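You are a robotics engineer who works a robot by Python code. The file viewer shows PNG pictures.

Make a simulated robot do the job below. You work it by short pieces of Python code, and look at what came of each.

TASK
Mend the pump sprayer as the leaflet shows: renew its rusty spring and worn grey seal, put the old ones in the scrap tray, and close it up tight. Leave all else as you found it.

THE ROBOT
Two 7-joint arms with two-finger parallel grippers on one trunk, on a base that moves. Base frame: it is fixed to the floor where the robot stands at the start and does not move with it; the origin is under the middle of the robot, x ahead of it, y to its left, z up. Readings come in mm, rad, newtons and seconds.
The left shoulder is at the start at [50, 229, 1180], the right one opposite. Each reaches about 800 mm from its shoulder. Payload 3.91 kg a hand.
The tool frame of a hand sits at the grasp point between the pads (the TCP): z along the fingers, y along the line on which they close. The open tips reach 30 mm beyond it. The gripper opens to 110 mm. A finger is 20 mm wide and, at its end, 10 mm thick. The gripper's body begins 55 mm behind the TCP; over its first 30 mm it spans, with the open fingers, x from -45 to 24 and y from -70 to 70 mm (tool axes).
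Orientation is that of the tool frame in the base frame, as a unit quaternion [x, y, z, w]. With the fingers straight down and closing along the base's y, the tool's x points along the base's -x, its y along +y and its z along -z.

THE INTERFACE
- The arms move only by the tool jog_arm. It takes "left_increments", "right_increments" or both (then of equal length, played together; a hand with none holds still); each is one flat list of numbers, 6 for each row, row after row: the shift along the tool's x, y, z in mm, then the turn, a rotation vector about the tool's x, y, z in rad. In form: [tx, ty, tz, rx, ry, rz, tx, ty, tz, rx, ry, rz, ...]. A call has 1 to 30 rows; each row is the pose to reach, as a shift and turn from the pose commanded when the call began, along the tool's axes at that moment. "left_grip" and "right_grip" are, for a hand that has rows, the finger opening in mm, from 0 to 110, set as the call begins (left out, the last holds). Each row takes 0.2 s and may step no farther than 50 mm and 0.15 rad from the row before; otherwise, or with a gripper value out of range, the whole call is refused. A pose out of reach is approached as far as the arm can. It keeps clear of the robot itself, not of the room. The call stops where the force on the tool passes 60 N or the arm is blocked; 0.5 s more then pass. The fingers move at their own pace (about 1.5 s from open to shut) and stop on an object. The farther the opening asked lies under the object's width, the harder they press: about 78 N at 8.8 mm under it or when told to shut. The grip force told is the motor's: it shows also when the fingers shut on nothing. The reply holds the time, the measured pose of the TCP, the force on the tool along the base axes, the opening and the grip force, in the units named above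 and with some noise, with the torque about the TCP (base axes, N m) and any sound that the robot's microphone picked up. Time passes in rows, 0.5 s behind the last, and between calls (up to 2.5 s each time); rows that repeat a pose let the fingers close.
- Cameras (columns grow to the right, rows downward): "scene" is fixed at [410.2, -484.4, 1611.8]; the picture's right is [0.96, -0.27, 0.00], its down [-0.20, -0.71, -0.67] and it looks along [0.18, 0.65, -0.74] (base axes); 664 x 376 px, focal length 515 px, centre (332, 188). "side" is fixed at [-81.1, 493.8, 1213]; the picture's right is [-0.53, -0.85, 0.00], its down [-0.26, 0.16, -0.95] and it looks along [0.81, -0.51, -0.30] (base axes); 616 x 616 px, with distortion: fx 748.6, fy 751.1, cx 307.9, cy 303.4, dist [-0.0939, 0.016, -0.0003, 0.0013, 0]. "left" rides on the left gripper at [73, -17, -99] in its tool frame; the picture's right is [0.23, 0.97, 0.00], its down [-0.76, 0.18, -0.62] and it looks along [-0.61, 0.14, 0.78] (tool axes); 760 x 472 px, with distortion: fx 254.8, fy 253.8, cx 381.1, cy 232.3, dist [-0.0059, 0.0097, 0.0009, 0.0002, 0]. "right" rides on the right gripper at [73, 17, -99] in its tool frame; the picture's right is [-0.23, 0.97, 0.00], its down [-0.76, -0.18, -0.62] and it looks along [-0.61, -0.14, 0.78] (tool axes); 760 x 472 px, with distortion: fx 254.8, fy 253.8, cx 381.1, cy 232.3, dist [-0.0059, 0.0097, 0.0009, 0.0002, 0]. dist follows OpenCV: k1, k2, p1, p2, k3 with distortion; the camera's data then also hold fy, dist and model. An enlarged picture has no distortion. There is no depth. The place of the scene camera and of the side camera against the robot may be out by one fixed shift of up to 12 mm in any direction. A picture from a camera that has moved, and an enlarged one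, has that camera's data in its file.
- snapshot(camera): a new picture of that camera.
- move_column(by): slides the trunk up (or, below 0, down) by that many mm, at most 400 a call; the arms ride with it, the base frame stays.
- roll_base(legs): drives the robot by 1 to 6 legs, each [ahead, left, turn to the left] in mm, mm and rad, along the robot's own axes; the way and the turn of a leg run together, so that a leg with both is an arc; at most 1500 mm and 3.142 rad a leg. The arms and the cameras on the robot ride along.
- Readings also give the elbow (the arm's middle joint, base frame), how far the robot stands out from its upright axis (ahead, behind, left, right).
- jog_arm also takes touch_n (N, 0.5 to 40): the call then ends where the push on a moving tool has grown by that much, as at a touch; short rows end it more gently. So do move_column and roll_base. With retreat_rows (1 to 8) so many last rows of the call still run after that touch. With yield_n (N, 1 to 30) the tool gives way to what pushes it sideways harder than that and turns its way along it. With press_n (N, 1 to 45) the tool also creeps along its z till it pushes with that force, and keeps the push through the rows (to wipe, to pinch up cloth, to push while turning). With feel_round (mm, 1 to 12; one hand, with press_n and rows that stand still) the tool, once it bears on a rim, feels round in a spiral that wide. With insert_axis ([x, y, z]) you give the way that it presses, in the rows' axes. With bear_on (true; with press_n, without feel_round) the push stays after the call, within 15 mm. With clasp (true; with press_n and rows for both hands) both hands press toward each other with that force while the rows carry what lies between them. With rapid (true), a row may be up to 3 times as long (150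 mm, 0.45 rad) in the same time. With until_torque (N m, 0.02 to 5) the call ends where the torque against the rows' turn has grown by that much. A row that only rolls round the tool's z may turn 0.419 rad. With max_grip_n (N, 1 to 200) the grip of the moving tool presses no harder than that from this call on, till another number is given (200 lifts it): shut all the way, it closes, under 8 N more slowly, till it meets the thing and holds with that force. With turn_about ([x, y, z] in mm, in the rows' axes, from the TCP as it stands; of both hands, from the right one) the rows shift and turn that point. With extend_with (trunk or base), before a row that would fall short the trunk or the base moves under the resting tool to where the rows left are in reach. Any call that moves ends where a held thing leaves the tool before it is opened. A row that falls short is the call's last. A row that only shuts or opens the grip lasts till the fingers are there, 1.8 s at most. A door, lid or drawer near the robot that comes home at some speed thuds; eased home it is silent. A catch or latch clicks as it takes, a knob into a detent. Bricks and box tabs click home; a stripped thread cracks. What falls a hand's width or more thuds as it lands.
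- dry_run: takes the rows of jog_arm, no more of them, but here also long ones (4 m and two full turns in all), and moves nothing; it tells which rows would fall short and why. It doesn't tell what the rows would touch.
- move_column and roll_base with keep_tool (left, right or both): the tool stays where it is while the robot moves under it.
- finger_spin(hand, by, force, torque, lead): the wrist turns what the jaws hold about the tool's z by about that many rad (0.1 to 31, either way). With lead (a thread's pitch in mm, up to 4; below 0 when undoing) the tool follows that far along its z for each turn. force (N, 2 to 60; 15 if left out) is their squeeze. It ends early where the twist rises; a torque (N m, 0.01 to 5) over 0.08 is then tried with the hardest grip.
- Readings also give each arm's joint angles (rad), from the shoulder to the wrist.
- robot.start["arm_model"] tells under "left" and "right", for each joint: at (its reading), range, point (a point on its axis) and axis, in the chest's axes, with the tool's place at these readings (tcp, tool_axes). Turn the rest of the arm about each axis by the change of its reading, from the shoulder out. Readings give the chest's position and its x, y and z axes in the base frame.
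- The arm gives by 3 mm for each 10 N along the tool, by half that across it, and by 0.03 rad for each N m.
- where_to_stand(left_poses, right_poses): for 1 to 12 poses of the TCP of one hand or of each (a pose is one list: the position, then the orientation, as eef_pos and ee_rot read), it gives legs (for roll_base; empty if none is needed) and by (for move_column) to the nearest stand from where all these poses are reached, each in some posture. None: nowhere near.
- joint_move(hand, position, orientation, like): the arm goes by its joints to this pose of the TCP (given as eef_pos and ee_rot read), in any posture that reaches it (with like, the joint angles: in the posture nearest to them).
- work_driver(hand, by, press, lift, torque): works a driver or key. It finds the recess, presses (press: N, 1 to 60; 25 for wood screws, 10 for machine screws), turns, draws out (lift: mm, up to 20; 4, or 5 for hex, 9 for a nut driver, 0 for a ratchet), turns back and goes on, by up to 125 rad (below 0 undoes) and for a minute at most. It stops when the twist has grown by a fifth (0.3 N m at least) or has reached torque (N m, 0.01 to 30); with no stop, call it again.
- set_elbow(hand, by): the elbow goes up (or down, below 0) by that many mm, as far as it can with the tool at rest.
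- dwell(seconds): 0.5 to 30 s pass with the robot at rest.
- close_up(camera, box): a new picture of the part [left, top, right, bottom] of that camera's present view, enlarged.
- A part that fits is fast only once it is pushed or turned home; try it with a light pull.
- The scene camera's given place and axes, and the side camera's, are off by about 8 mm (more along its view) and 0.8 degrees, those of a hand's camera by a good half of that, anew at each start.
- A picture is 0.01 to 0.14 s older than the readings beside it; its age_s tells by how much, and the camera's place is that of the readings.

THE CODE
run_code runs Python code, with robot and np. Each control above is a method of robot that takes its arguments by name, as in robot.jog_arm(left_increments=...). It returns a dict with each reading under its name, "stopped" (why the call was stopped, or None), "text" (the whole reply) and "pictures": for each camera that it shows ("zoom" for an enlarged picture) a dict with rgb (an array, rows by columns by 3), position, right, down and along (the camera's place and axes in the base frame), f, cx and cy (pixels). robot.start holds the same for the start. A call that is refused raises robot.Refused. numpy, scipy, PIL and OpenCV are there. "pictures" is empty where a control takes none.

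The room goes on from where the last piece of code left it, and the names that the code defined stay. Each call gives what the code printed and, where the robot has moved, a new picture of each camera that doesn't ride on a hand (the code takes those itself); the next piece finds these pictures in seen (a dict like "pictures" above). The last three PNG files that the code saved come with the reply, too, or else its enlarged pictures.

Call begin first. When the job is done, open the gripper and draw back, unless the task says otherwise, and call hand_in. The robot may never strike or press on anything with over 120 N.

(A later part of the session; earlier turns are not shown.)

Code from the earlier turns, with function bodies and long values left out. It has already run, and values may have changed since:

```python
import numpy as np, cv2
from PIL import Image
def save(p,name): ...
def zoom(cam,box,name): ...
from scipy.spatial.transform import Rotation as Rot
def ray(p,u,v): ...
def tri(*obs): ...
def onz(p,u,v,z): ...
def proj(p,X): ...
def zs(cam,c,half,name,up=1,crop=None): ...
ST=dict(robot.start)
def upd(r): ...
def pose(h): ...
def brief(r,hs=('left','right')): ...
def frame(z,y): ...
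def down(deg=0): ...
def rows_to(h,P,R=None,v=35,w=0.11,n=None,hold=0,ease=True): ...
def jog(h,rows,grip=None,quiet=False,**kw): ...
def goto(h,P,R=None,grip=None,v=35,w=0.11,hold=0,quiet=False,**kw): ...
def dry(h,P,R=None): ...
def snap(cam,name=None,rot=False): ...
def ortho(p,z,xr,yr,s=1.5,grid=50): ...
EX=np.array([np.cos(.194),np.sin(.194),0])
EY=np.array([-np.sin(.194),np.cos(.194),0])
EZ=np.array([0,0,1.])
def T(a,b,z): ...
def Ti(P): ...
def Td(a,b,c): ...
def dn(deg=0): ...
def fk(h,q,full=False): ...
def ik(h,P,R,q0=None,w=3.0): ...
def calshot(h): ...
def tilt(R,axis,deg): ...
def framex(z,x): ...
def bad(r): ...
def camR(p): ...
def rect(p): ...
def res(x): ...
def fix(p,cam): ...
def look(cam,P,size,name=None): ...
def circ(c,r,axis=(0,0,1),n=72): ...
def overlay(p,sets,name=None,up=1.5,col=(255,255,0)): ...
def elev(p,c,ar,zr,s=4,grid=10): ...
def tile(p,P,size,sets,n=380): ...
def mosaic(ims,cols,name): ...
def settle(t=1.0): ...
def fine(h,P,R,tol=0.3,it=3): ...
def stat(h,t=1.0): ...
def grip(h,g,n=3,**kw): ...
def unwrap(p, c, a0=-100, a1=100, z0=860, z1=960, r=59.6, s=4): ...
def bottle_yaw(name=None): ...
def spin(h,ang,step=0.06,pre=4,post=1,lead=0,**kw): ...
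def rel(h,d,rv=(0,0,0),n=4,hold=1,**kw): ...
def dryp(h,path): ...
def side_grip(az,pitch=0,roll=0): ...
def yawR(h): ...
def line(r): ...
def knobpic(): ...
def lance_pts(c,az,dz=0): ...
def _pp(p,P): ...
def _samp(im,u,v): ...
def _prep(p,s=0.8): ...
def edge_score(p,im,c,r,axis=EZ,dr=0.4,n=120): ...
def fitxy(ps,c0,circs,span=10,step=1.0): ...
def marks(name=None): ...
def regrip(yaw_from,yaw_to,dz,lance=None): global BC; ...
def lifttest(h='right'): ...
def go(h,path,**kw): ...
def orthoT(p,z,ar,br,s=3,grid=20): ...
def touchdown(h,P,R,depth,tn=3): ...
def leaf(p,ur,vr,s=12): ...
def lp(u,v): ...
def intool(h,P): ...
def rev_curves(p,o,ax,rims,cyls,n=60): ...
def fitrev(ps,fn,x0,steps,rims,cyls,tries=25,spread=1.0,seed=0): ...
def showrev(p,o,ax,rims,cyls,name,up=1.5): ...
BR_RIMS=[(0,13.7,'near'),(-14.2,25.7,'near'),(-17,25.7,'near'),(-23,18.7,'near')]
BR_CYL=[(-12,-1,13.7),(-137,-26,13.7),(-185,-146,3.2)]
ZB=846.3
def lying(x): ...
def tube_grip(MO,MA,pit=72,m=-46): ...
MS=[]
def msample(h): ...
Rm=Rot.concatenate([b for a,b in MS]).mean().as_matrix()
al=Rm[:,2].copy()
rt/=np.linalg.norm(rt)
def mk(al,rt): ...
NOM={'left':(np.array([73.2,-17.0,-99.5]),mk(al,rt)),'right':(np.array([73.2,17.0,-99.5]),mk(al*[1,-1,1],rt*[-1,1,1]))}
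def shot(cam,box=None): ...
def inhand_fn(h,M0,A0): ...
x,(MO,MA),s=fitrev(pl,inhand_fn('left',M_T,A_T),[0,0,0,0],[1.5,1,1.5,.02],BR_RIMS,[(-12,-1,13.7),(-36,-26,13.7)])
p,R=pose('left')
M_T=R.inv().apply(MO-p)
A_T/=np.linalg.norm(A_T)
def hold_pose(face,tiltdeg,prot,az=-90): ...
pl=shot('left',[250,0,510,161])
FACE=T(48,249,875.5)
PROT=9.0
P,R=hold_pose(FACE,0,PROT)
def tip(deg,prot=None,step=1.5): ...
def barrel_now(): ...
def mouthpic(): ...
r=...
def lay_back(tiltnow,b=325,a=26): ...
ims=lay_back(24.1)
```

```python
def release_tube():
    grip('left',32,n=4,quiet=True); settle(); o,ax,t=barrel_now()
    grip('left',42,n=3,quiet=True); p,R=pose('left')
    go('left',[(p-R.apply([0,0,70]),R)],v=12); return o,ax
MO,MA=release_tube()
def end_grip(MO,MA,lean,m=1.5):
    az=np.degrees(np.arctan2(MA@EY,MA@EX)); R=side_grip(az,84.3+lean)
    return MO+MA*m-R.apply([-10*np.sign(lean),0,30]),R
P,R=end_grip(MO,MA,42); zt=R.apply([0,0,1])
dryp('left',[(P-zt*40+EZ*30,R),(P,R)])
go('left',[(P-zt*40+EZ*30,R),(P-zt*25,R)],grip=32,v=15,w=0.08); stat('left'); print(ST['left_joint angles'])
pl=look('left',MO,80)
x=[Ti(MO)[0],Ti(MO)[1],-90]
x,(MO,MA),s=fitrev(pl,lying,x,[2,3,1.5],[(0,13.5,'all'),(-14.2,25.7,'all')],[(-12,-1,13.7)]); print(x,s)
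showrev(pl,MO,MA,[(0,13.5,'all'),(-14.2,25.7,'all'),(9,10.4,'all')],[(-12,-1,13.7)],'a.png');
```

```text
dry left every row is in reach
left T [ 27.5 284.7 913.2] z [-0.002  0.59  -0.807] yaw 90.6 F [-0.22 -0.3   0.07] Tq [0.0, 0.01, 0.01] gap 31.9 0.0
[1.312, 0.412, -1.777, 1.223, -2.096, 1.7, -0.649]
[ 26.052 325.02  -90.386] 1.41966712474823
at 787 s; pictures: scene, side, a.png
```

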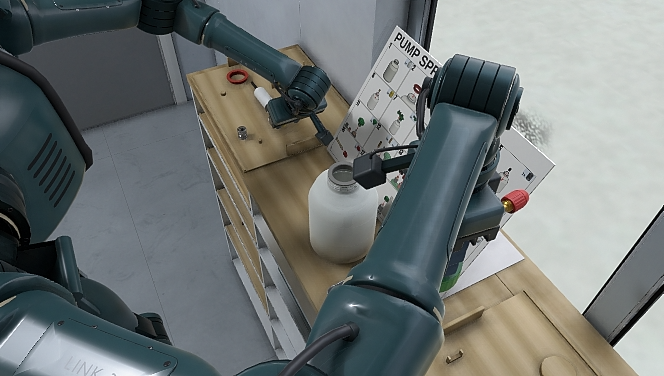

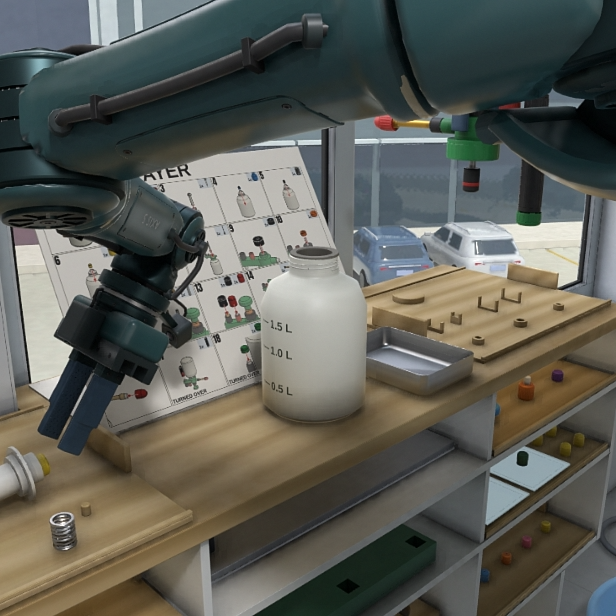

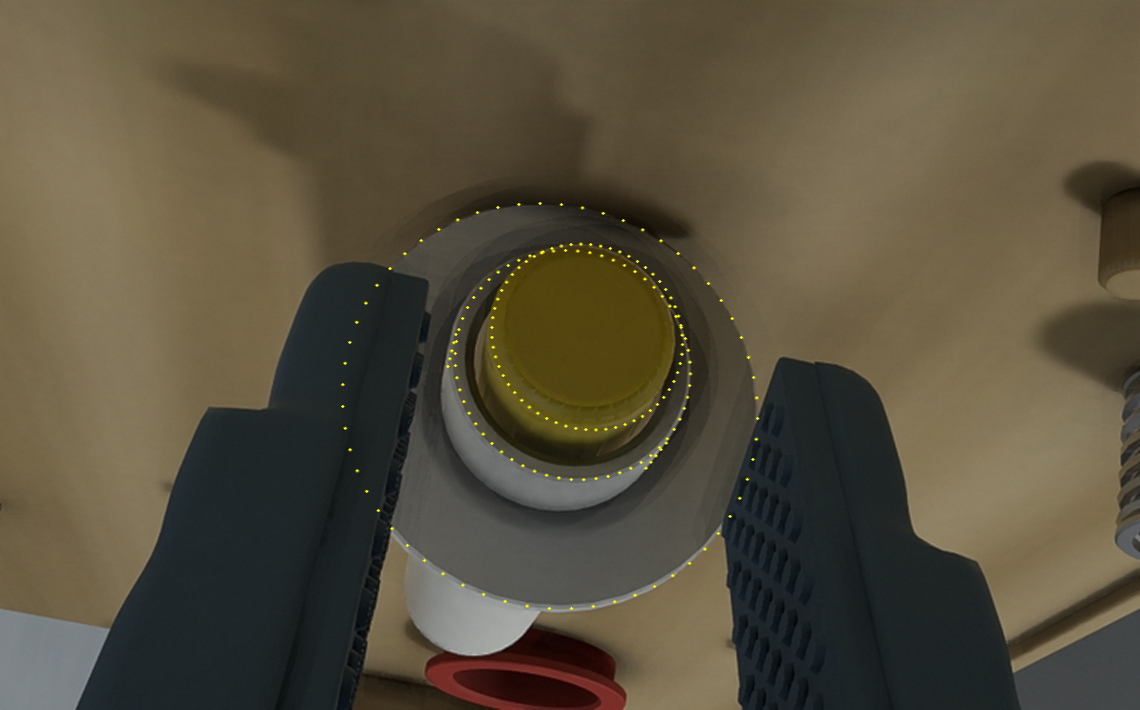

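```python
def finger_pts(h,gap=None):
    p,R=pose(h); g=(ST[h+'_finger_gap'] if gap is None else gap)/2; out=[]
    for s in(1,-1):
        out+= [[x,s*g,30] for x in np.linspace(-10,10,11)]+[[10,s*g,z] for z in np.arange(0,30,2)]+[[-10,s*g,z] for z in np.arange(0,30,2)]+[[10,s*(g+y),30] for y in (2,4,6,8,10)]
    return p+R.apply(out)
pf=shot('left',[317,150,443,228]); overlay(pf,[finger_pts('left')],'a.png',up=1.8);
```

```text
at 787 s; pictures: a.png
```

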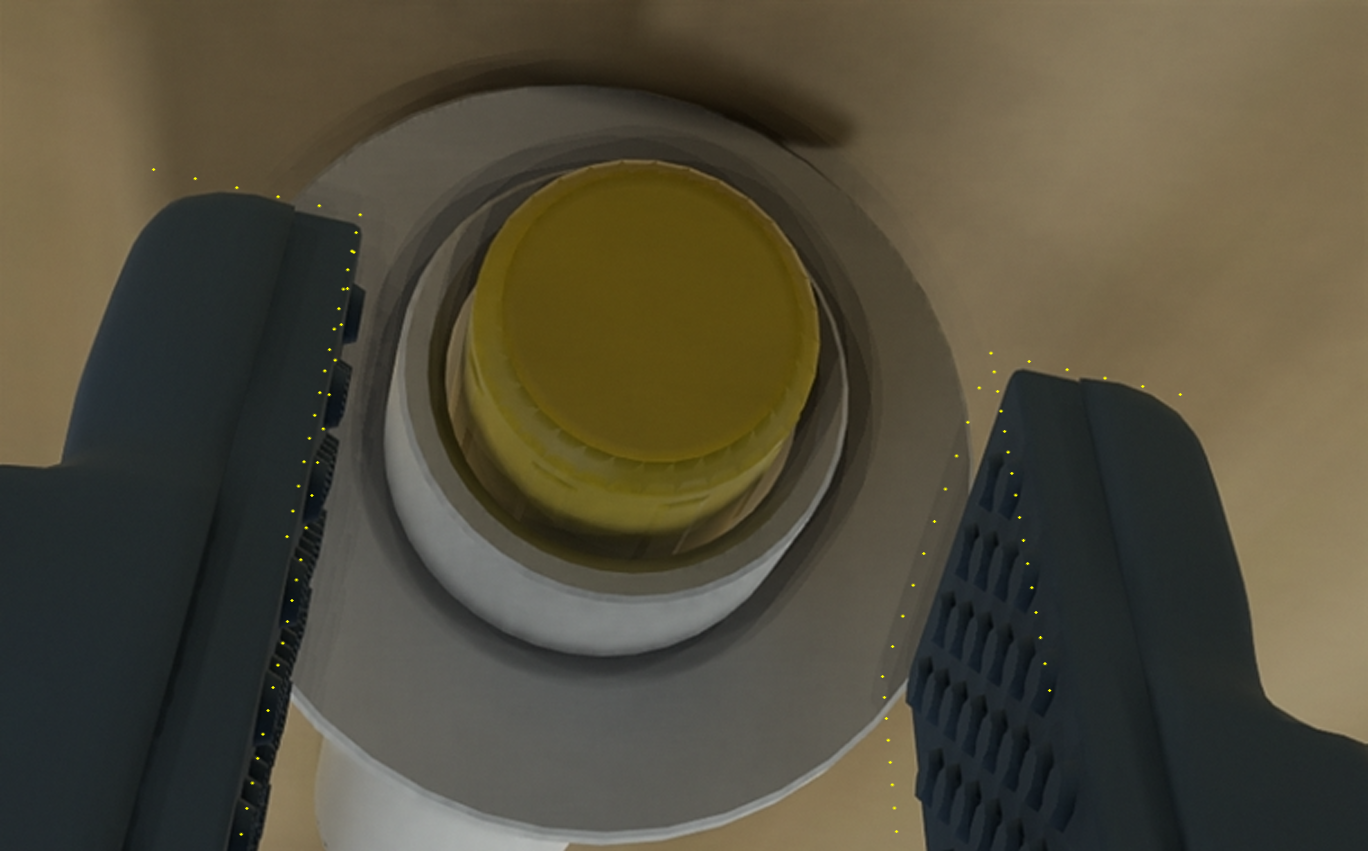

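```python
NOM['left'][0][1]=-17.85
pl=look('left',MO,80)
ER=[(0,13.5,'all'),(-14.2,25.7,'all')]; EC=[(-12,-1,13.7)]
x,(MO,MA),s=fitrev(pl,lying,x,[1.5,1.5,1],ER,EC); print(x,s)
P,R=end_grip(MO,MA,42,m=1.8)
r=goto('left',P,R,v=3,touch_n=2,quiet=True); print(r['stopped']); stat('left')
pl=look('left',MO,70); x2,(MO2,MA2),s=fitrev(pl,lying,x,[1.5,1.5,1],ER,EC); print(x2,s,'err in tool',intool('left',end_grip(MO2,MA2,42,m=1.8)[0]))
showrev(pl,MO2,MA2,ER,EC,'a.png'); look('side',MO,80,'b.png');
```

```text
[ 26.918 324.938 -89.851] 1.44161856174469
None
left T [ 27.6 297.3 891.3] z [-0.003  0.593 -0.805] yaw 90.1 F [ 0.13 -0.1  -0.28] Tq [-0.01, 0.02, 0.0] gap 31.9 0.1
[ 28.107 322.977 -90.829] 1.422728419303894 err in tool [ 1.086 -0.077 -1.7  ]
at 790 s; pictures: scene, side, a.png, b.png
```

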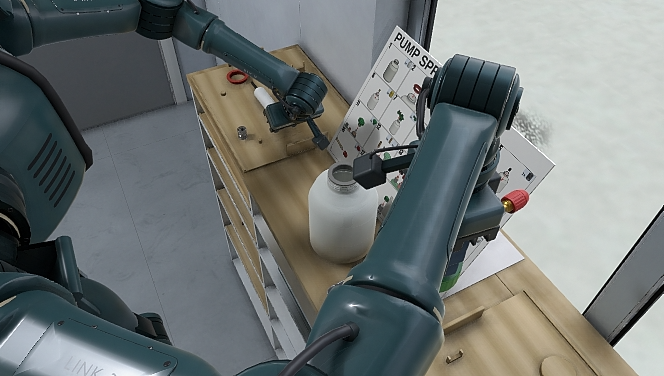

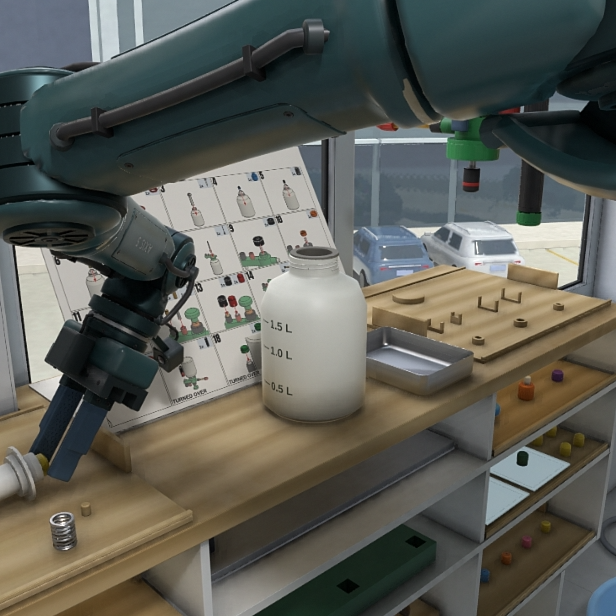

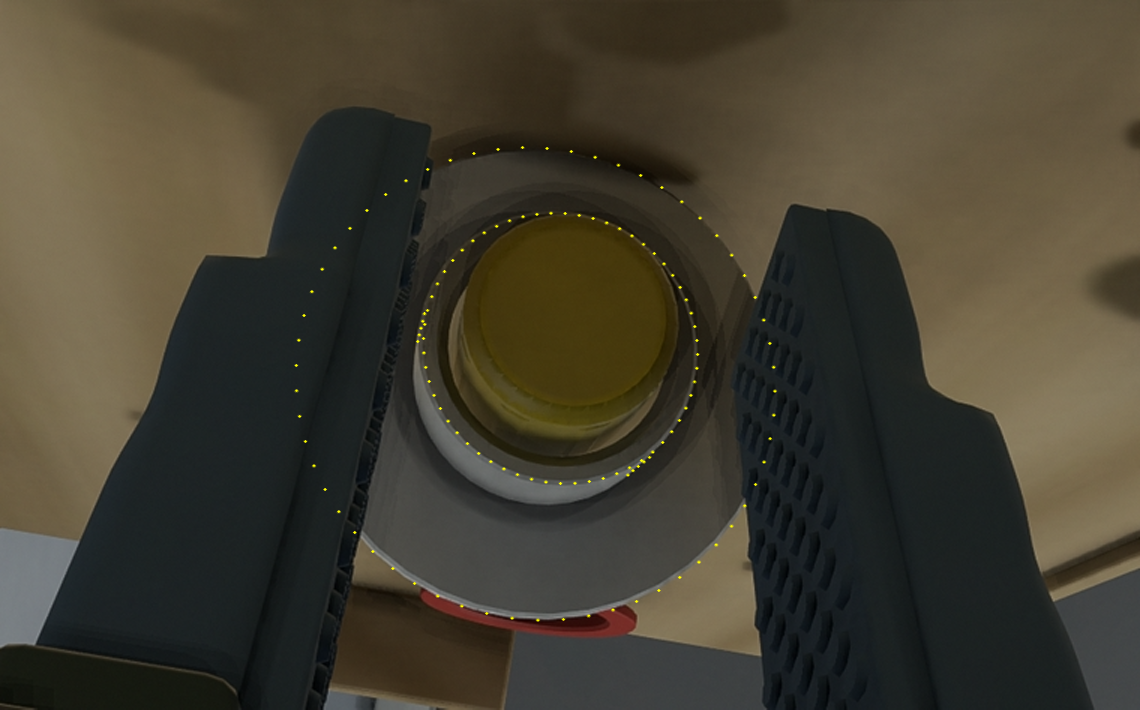

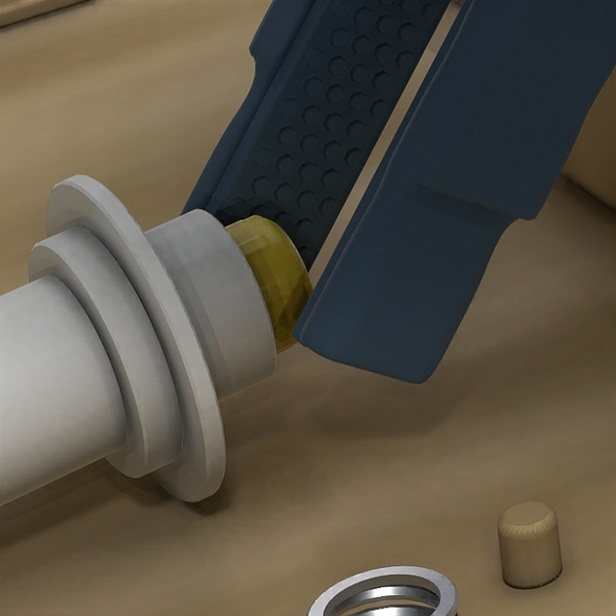

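```python
grip('left',8,n=6,max_grip_n=30,quiet=True); stat('left')
i1=look('side',MO,80)['rgb']
p,R=pose('left'); Y_AX=R.inv().apply(MA); Y_TOP=R.inv().apply(MO+MA*11-p)
rel('left',MA*8,n=6,quiet=True); settle(); i2=look('side',MO,80)['rgb']
rel('left',MA*16,n=10,quiet=True); stat('left'); i3=look('side',MO+MA*10,80)['rgb']
rel('left',[0,0,25],n=6,quiet=True); settle(); i4=look('side',MO+MA*20+EZ*15,80)['rgb']
mosaic([i1,i2,i3,i4],2,'a.png'); look('left',MO,90,'b.png'); look('scene',MO+MA*10+EZ*10,90,'c.png');
```

```text
left T [ 27.3 297.4 891.1] z [-0.003  0.595 -0.804] yaw 90.1 F [-0.15 -0.08  0.22] Tq [0.01, -0.01, 0.01] gap 19.1 29.7
left T [ 27.6 274.1 892.6] z [-0.008  0.597 -0.802] yaw 90.3 F [0.   0.33 0.08] Tq [0.03, 0.0, 0.0] gap 18.9 29.2
at 802 s; pictures: scene, side, a.png, b.png, c.png
```

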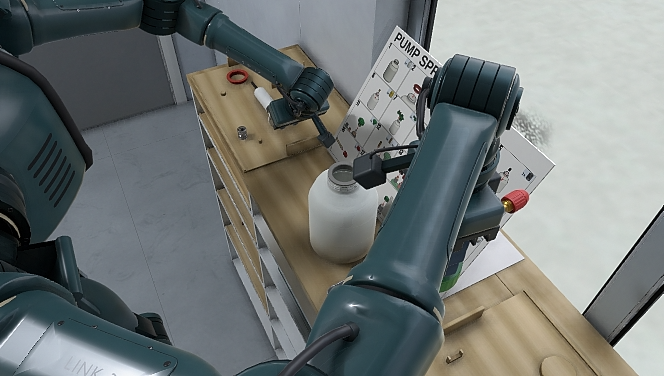

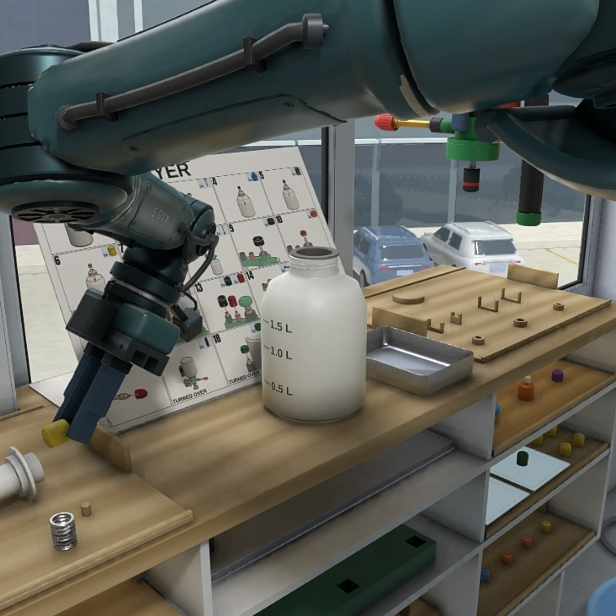

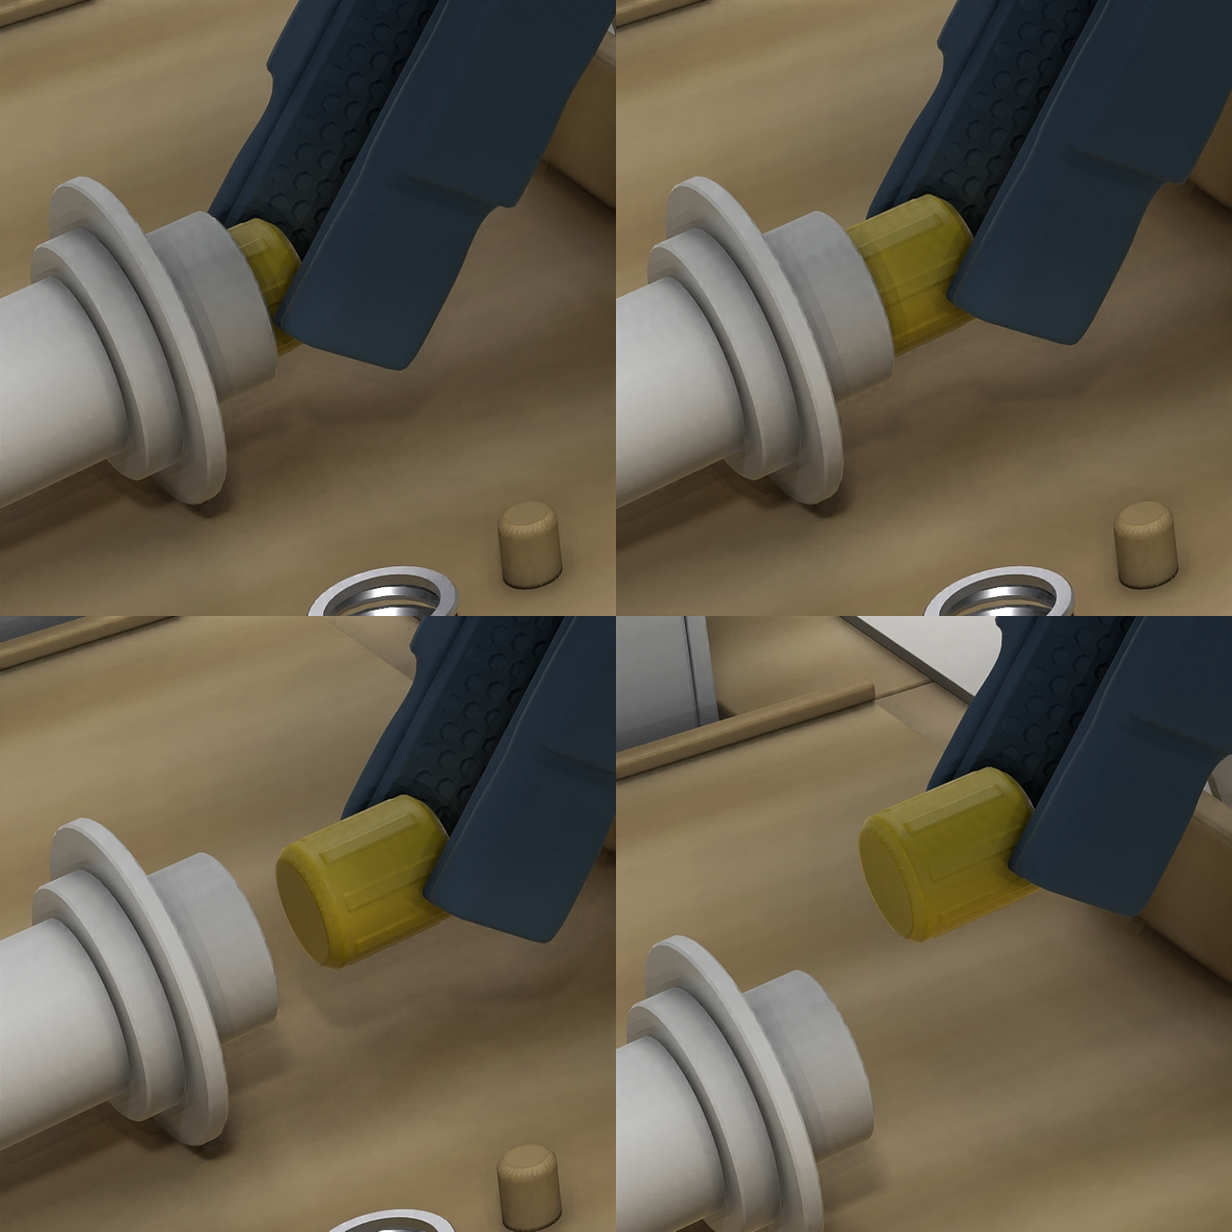

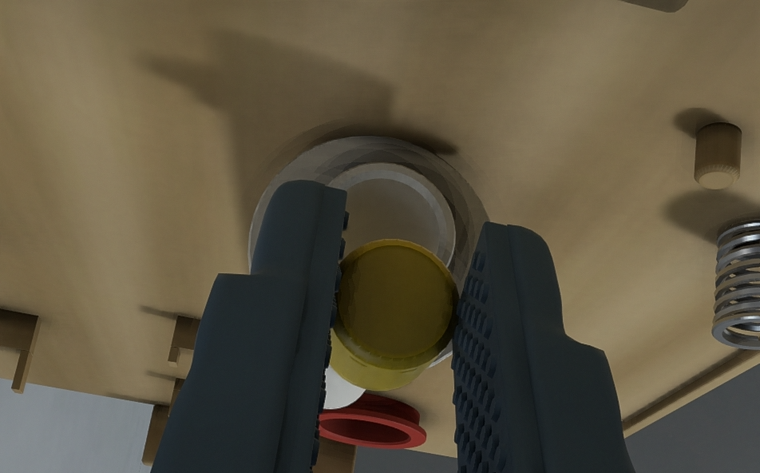

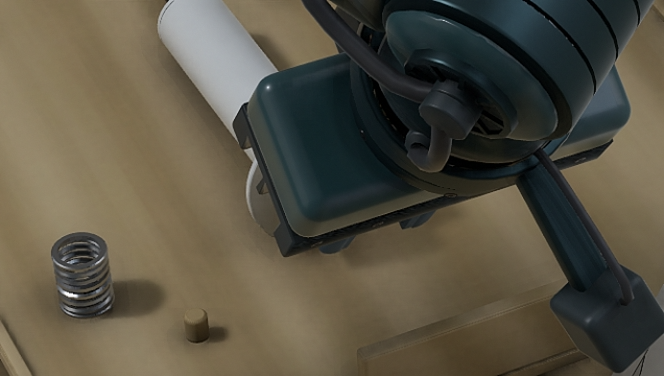

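```python
print(Y_AX,Y_TOP)
YP=T(-50,165,0); RY=side_grip(-45,42)
print(RY.apply(Y_AX))
Pab=YP+EZ*(843+24+20)-RY.apply(Y_TOP)
path=[(T(20,280,975),side_grip(-90,110)),(T(-40,230,970),side_grip(-65,70)),(Pab+EZ*30,RY),(Pab,RY)]
dryp('left',path+[(Pab-EZ*25,RY)])
go('left',path,v=20,w=0.08); stat('left'); print(ST['left_joint angles'])
p,R=pose('left'); top=p+R.apply(Y_TOP)
pD=look('side',top,80); pS=look('scene',top,70); pl=look('left',top,70)
YR=[(0,8.5,'all'),(-2,10.3,'near')]; YC=[(-21,-3,10.3)]
showrev(pD,top,R.apply(Y_AX),YR,YC,'a.png'); showrev(pS,top,R.apply(Y_AX),YR,YC,'b.png'); showrev(pl,top,R.apply(Y_AX),YR,YC,'c.png');
```

```text
[ 0.741 -0.    -0.672] [-3.557  0.328 23.067]
[-0.003  0.002  1.   ]
dry left every row is in reach
left T [-61.4 177.3 907.1] z [ 0.528 -0.527 -0.666] yaw 135.0 F [ 0.23  0.1  -0.15] Tq [0.0, -0.04, 0.0] gap 18.9 29.7
[0.682, 0.991, -1.285, 1.998, -2.534, 0.536, 0.443]
at 810 s; pictures: scene, side, a.png, b.png, c.png
```

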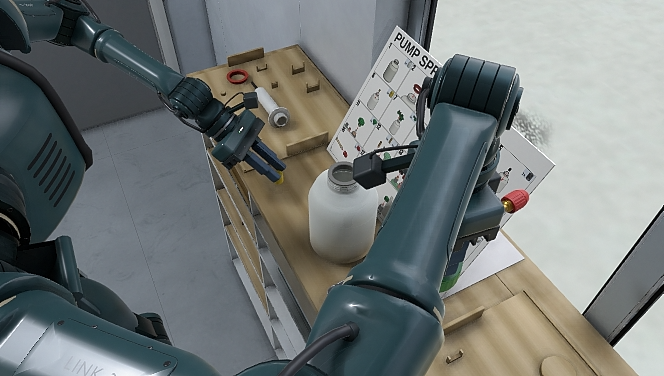

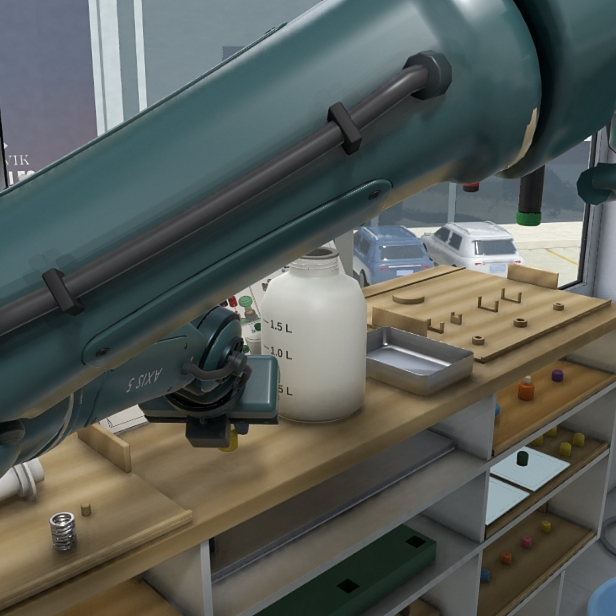

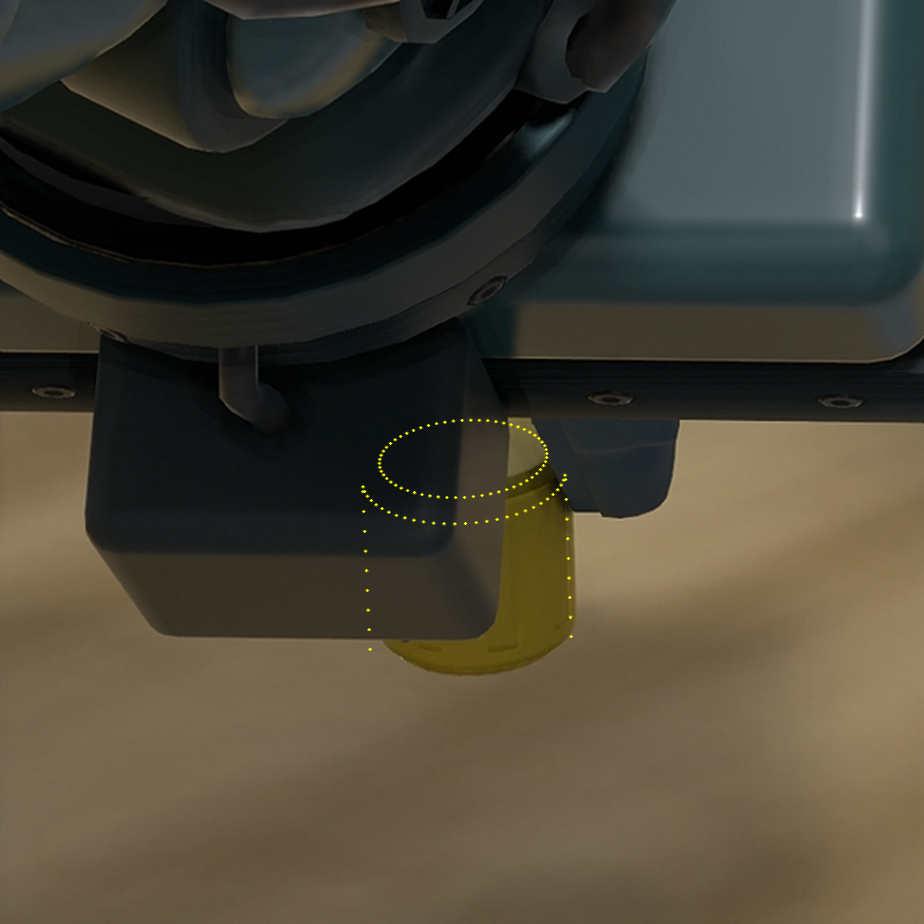

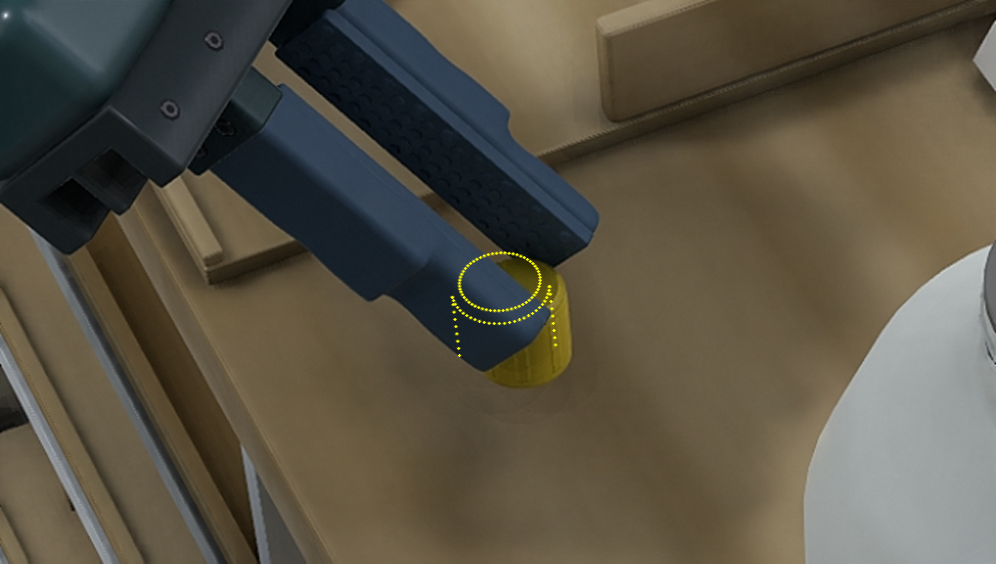

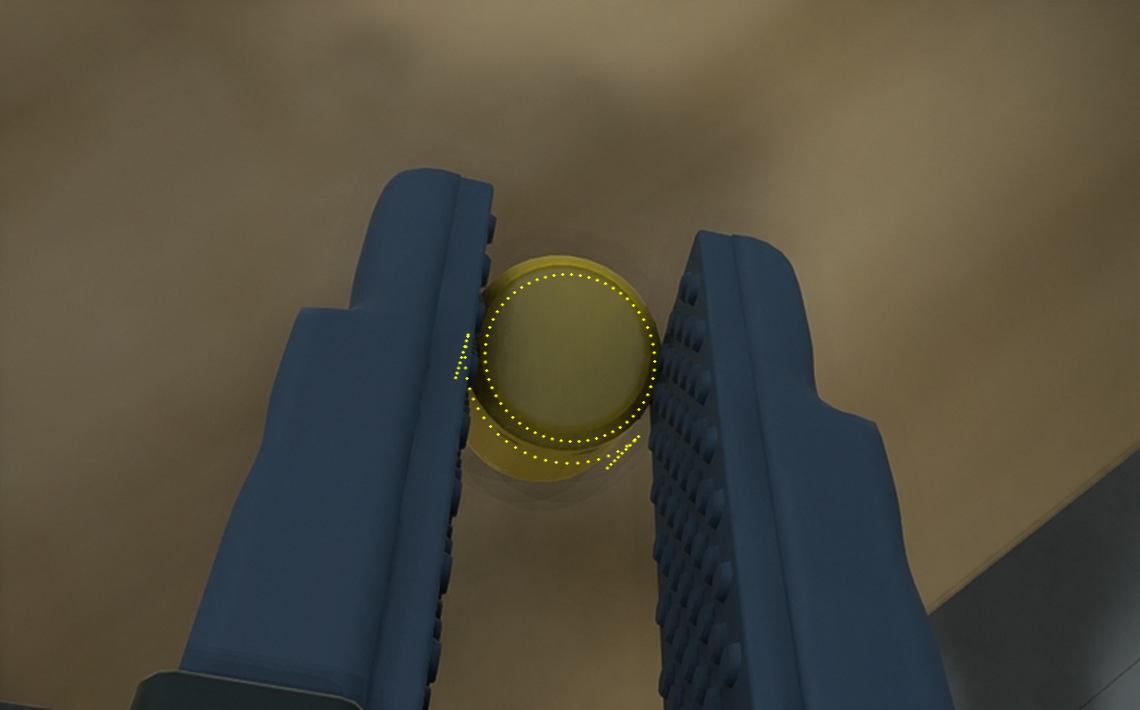

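```python
r=rel('left',[0,0,-28],n=28,hold=0,touch_n=1.2,quiet=True); print(bool(r['stopped'])); stat('left')
p,R=pose('left'); YTOP=p+R.apply(Y_TOP); print('top',Ti(YTOP))
if r['stopped']:
    grip('left',24,n=4,quiet=True); settle(); grip('left',34,n=2,quiet=True)
    rel('left',[0,0,45],n=8,quiet=True); settle()
look('left',YTOP,80,'a.png'); look('scene',YTOP,70,'b.png');
```

```text
True
left T [-61.6 175.7 881.3] z [ 0.528 -0.527 -0.666] yaw 135.0 F [-0.03  0.34  0.66] Tq [0.03, 0.02, 0.01] gap 18.9 28.8
top [-51.324 164.946 863.287]
at 823 s; pictures: scene, side, a.png, b.png
```

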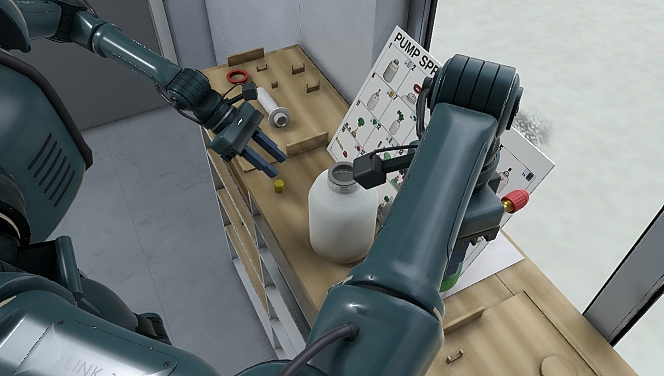

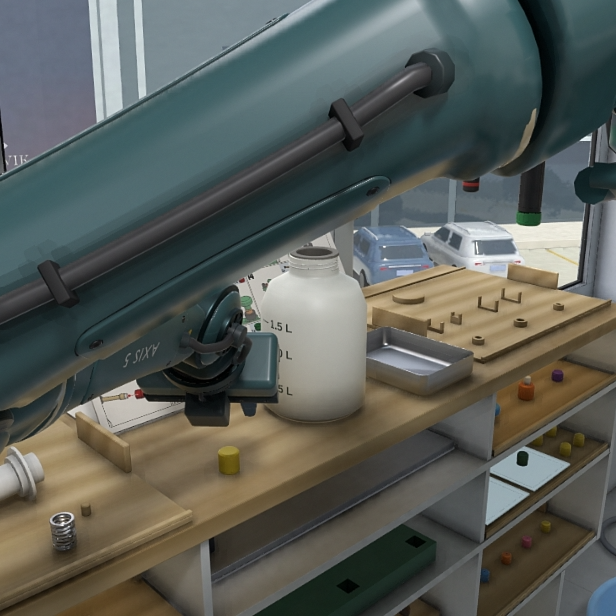

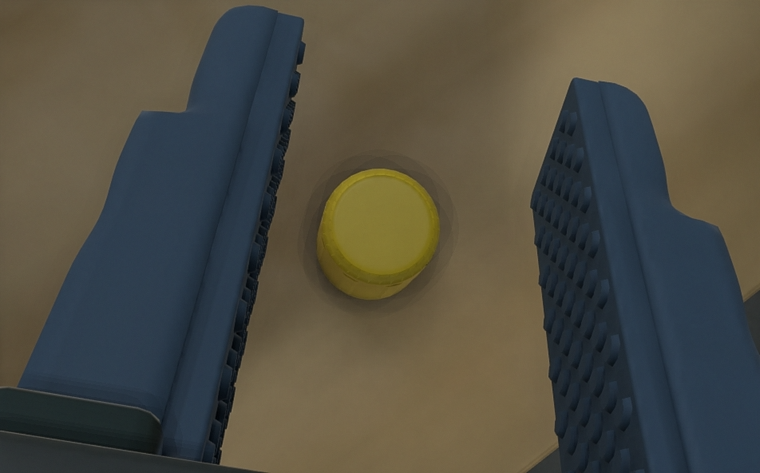

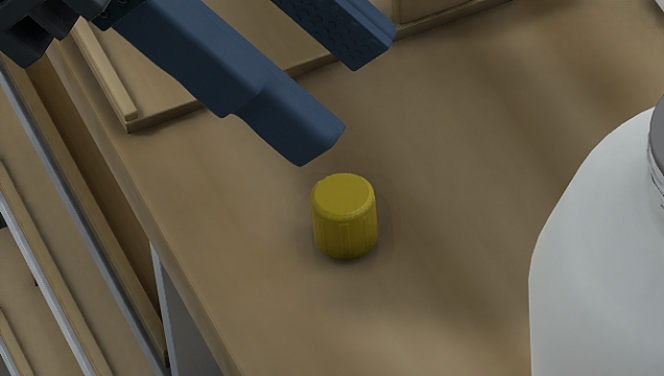

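```python
def tube_grip(MO,MA,pit=72,m=-46):
    az=np.degrees(np.arctan2(MA@EY,MA@EX)); R=side_grip(az,pit); zt=R.apply([0,0,1]); P=MO+MA*m-zt*20
    go('left',[(P-zt*60,R)],grip=46); settle()
    pl=shot('left',[260,0,500,150]); x=[Ti(MO)[0],Ti(MO)[1],az]
    x,(MO,MA),s=fitrev(pl,lying,x,[3,3,1.5],BR_RIMS,[(-12,-1,13.7),(-50,-26,13.7)]); print(x,s); showrev(pl,MO,MA,BR_RIMS,BR_CYL[:2],'c.png')
    R=side_grip(x[2],pit); zt=R.apply([0,0,1]); P=MO+MA*m-zt*20
    r=goto('left',P,R,v=6,touch_n=3,quiet=True); assert not r['stopped'], r['text']
    grip('left',10,n=6,max_grip_n=60,quiet=True); stat('left')
    return MO,MA
go('left',[(T(-20,300,985),side_grip(-80,70))],v=25)
MO,MA=tube_grip(MO,MA)
p,R=pose('left'); M_T=R.inv().apply(MO-p); A_T=R.inv().apply(MA); print(M_T,A_T)
rel('left',[0,0,22],n=5,quiet=True); settle()
pl=shot('left',[290,60,470,172])
x,(o,a),s=fitrev(pl,inhand_fn('left',M_T,A_T),[0,0,0,0],[1.5,1,1.5,.02],BR_RIMS,[(-12,-1,13.7),(-36,-26,13.7)]); print(x,s)
p,R=pose('left'); M_T=R.inv().apply(o-p); A_T=R.inv().apply(a); A_T/=np.linalg.norm(A_T); print('mouth in tool',M_T,A_T)
P,R=hold_pose(T(48,268,888),0,9); go('left',[(P,R)],v=10,w=0.05); stat('left')
pl=shot('left',[250,0,510,161]); Image.fromarray(orthoT(pl,875,(-10,110),(230,320),6,10)).save('b.png')
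```

```text
[ 26.271 324.162 -89.841] 1.971793532371521
left T [ 25.5 376.5 887.3] z [-0.    -0.305 -0.952] yaw 90.0 F [ 0.11 -0.14 -0.23] Tq [-0.01, 0.03, 0.04] gap 26.8 53.5
[45.632 -0.846 28.988] [ 0.978 -0.003  0.208]
[-0.079  0.768  2.173  0.009] 1.6275793313980103
mouth in tool [45.553 -0.078 31.161] [ 0.976 -0.003  0.218]
left T [ 45.6 326.9 909.1] z [ 0.004 -0.224 -0.975] yaw 90.0 F [-0.03 -0.06 -0.38] Tq [-0.02, -0.04, 0.01] gap 26.8 53.5
at 839 s; pictures: scene, side, c.png, b.png
```

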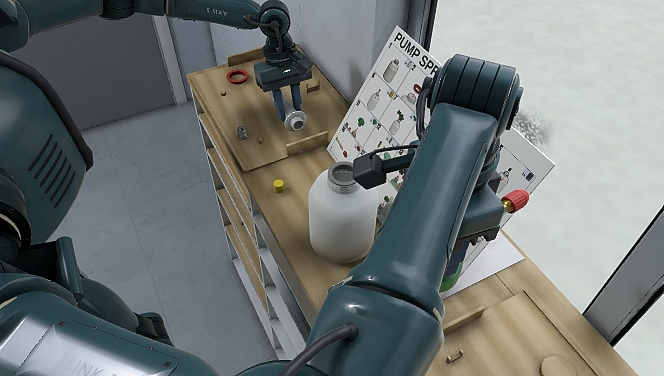

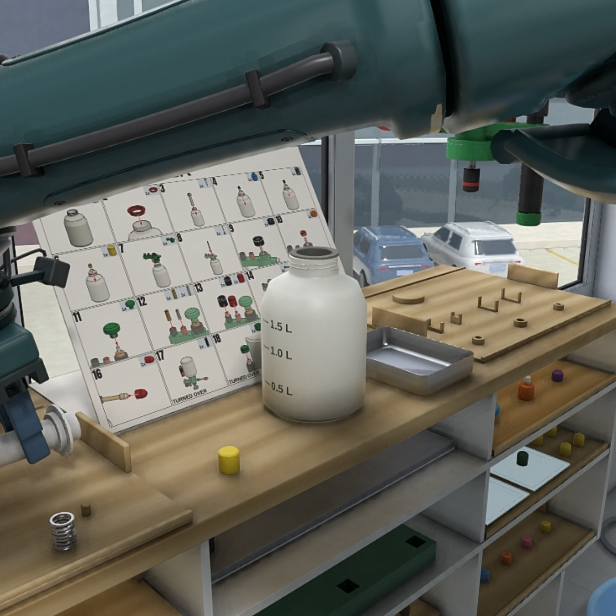

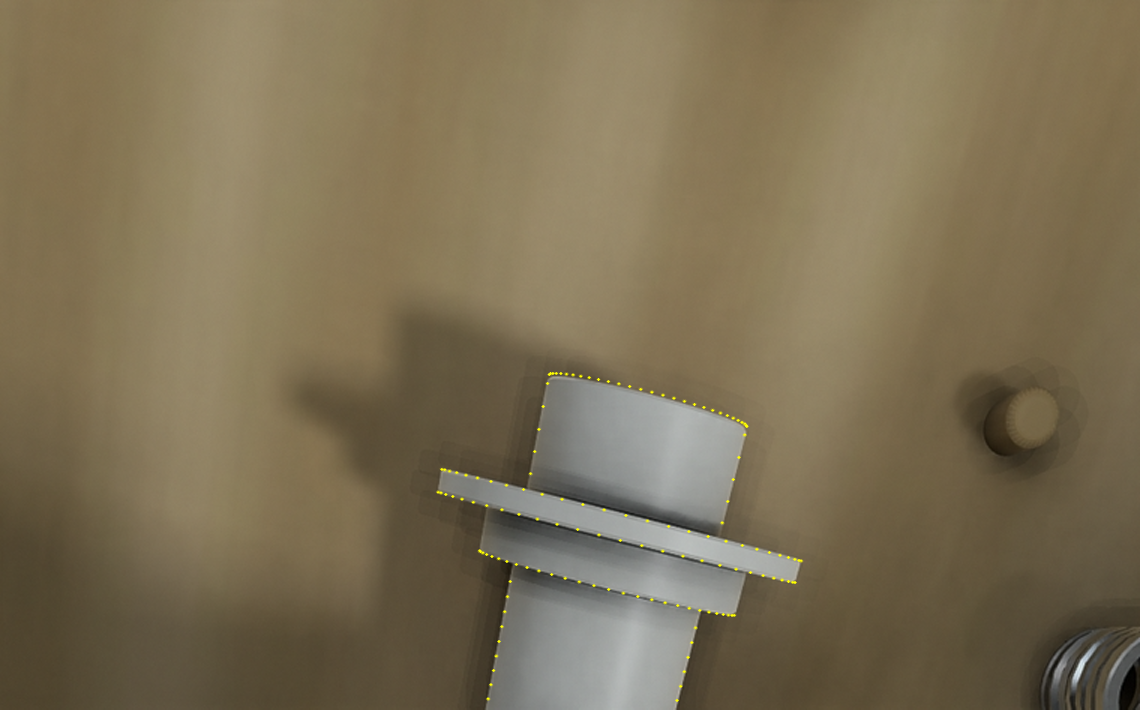

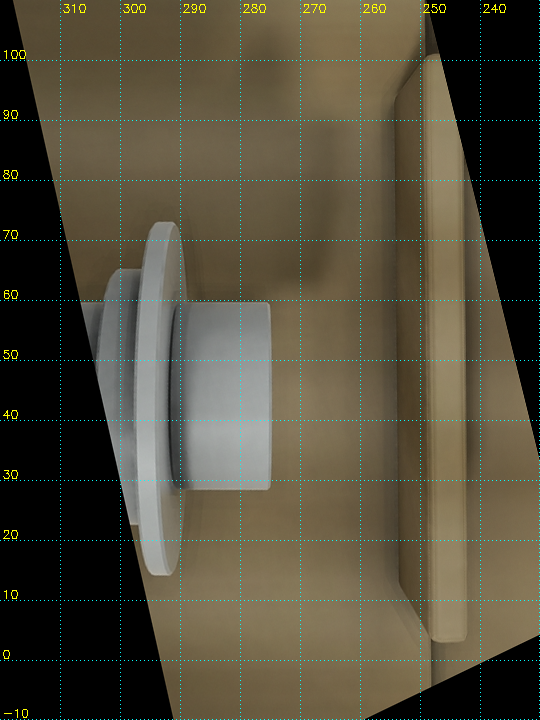

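```python
PROT=9.5; FACE=T(48,249,875.0)
P,R=hold_pose(FACE,0,PROT); r=goto('left',P,R,v=4,touch_n=2,quiet=True); print(r['stopped']); stat('left')
ims=[mouthpic()['rgb']]
for d in (12,6,6):
    r=tip(d); settle(); o,a,t=barrel_now(); print('tilt',round(t,1),Ti(o+a*PROT),ST['left_mean force'],r['stopped']); ims.append(mouthpic()['rgb'])
    if r['stopped']: break
mosaic(ims,2,'a.png'); look('side',FACE,100,'b.png');
```

```text
None
left T [ 48.5 310.1 897. ] z [-0.002 -0.216 -0.976] yaw 90.2 F [ 0.09 -0.51 -0.59] Tq [0.0, 0.0, 0.01] gap 26.8 53.3
tilt 12.1 [ 49.024 249.201 876.237] [-0.09, -0.36, -0.35] None
tilt 18.0 [ 50.743 249.024 876.944] [-0.24, 0.19, -0.51] None
tilt 24.2 [ 49.597 250.508 875.115] [0.06, -0.06, -1.1] None
at 849 s; pictures: scene, side, a.png, b.png
```

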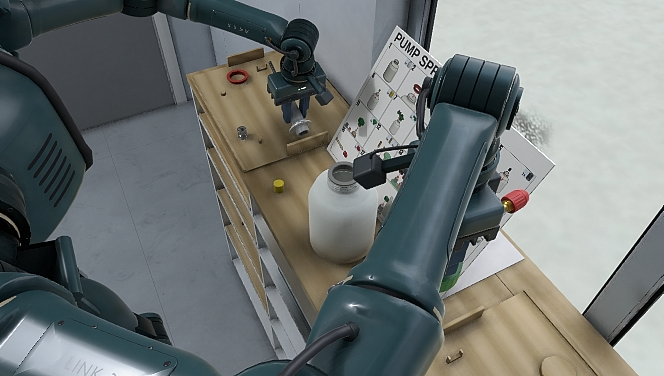

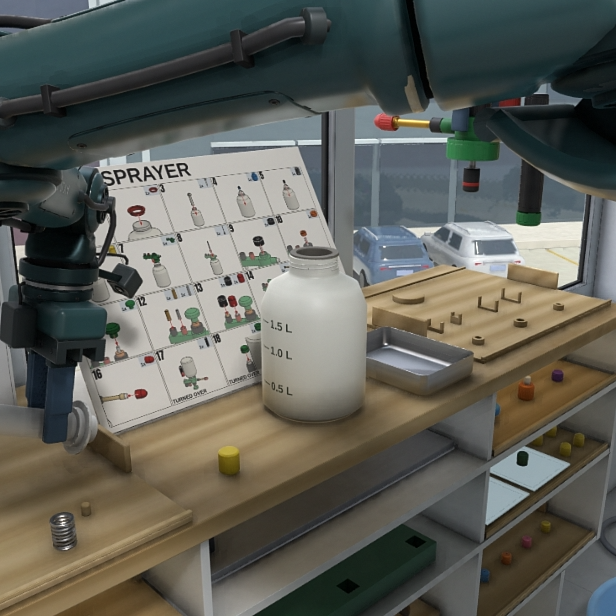

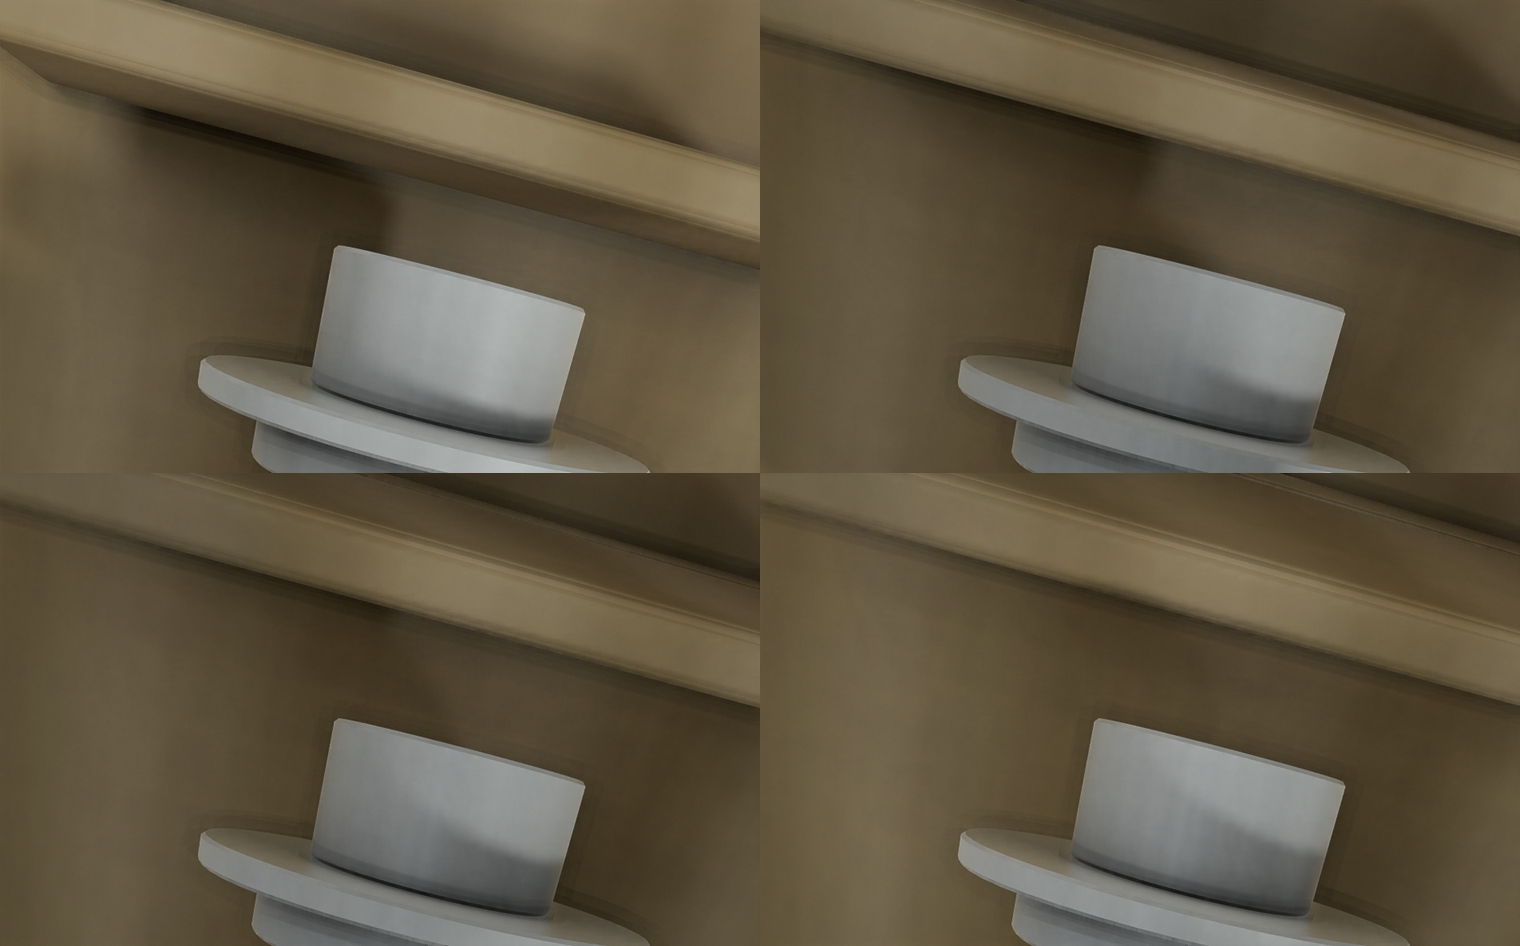

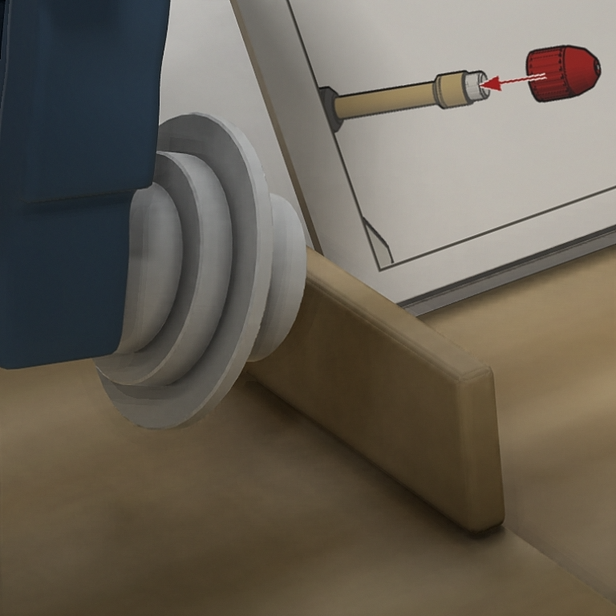

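```python
rel('left',Td(0,-1.0,-0.5),n=2,quiet=True); settle()
base=mouthpic()['rgb']; ims=[]
def protruding(im):
    a=im[150:235,400:560].astype(float); return float(np.abs(np.diff(a,axis=0)).mean())
print(protruding(base))
for i in range(6):
    r=tip(3); settle(1.5); o,a,t=barrel_now(); im=mouthpic()['rgb']; ims.append(im); print('tilt',round(t,1),Ti(o+a*PROT),r['stopped'],protruding(im))
    if r['stopped'] or protruding(im)>1.5*protruding(base): break
mosaic(ims[-4:],2,'a.png'); look('side',FACE,100,'b.png');
```

```text
1.3414682539682539
tilt 26.9 [ 49.861 248.42  875.146] None 1.2640873015873015
tilt 30.1 [ 50.141 248.605 874.201] None 1.1903273809523809
tilt 32.9 [ 49.608 248.792 875.494] None 1.1630704365079365
tilt 36.0 [ 49.787 249.267 875.728] None 1.1142857142857143
tilt 39.1 [ 50.98  248.488 875.859] None 1.1592509920634921
tilt 41.9 [ 49.569 248.686 874.563] None 1.1698164682539682
at 865 s; pictures: scene, side, a.png, b.png
```

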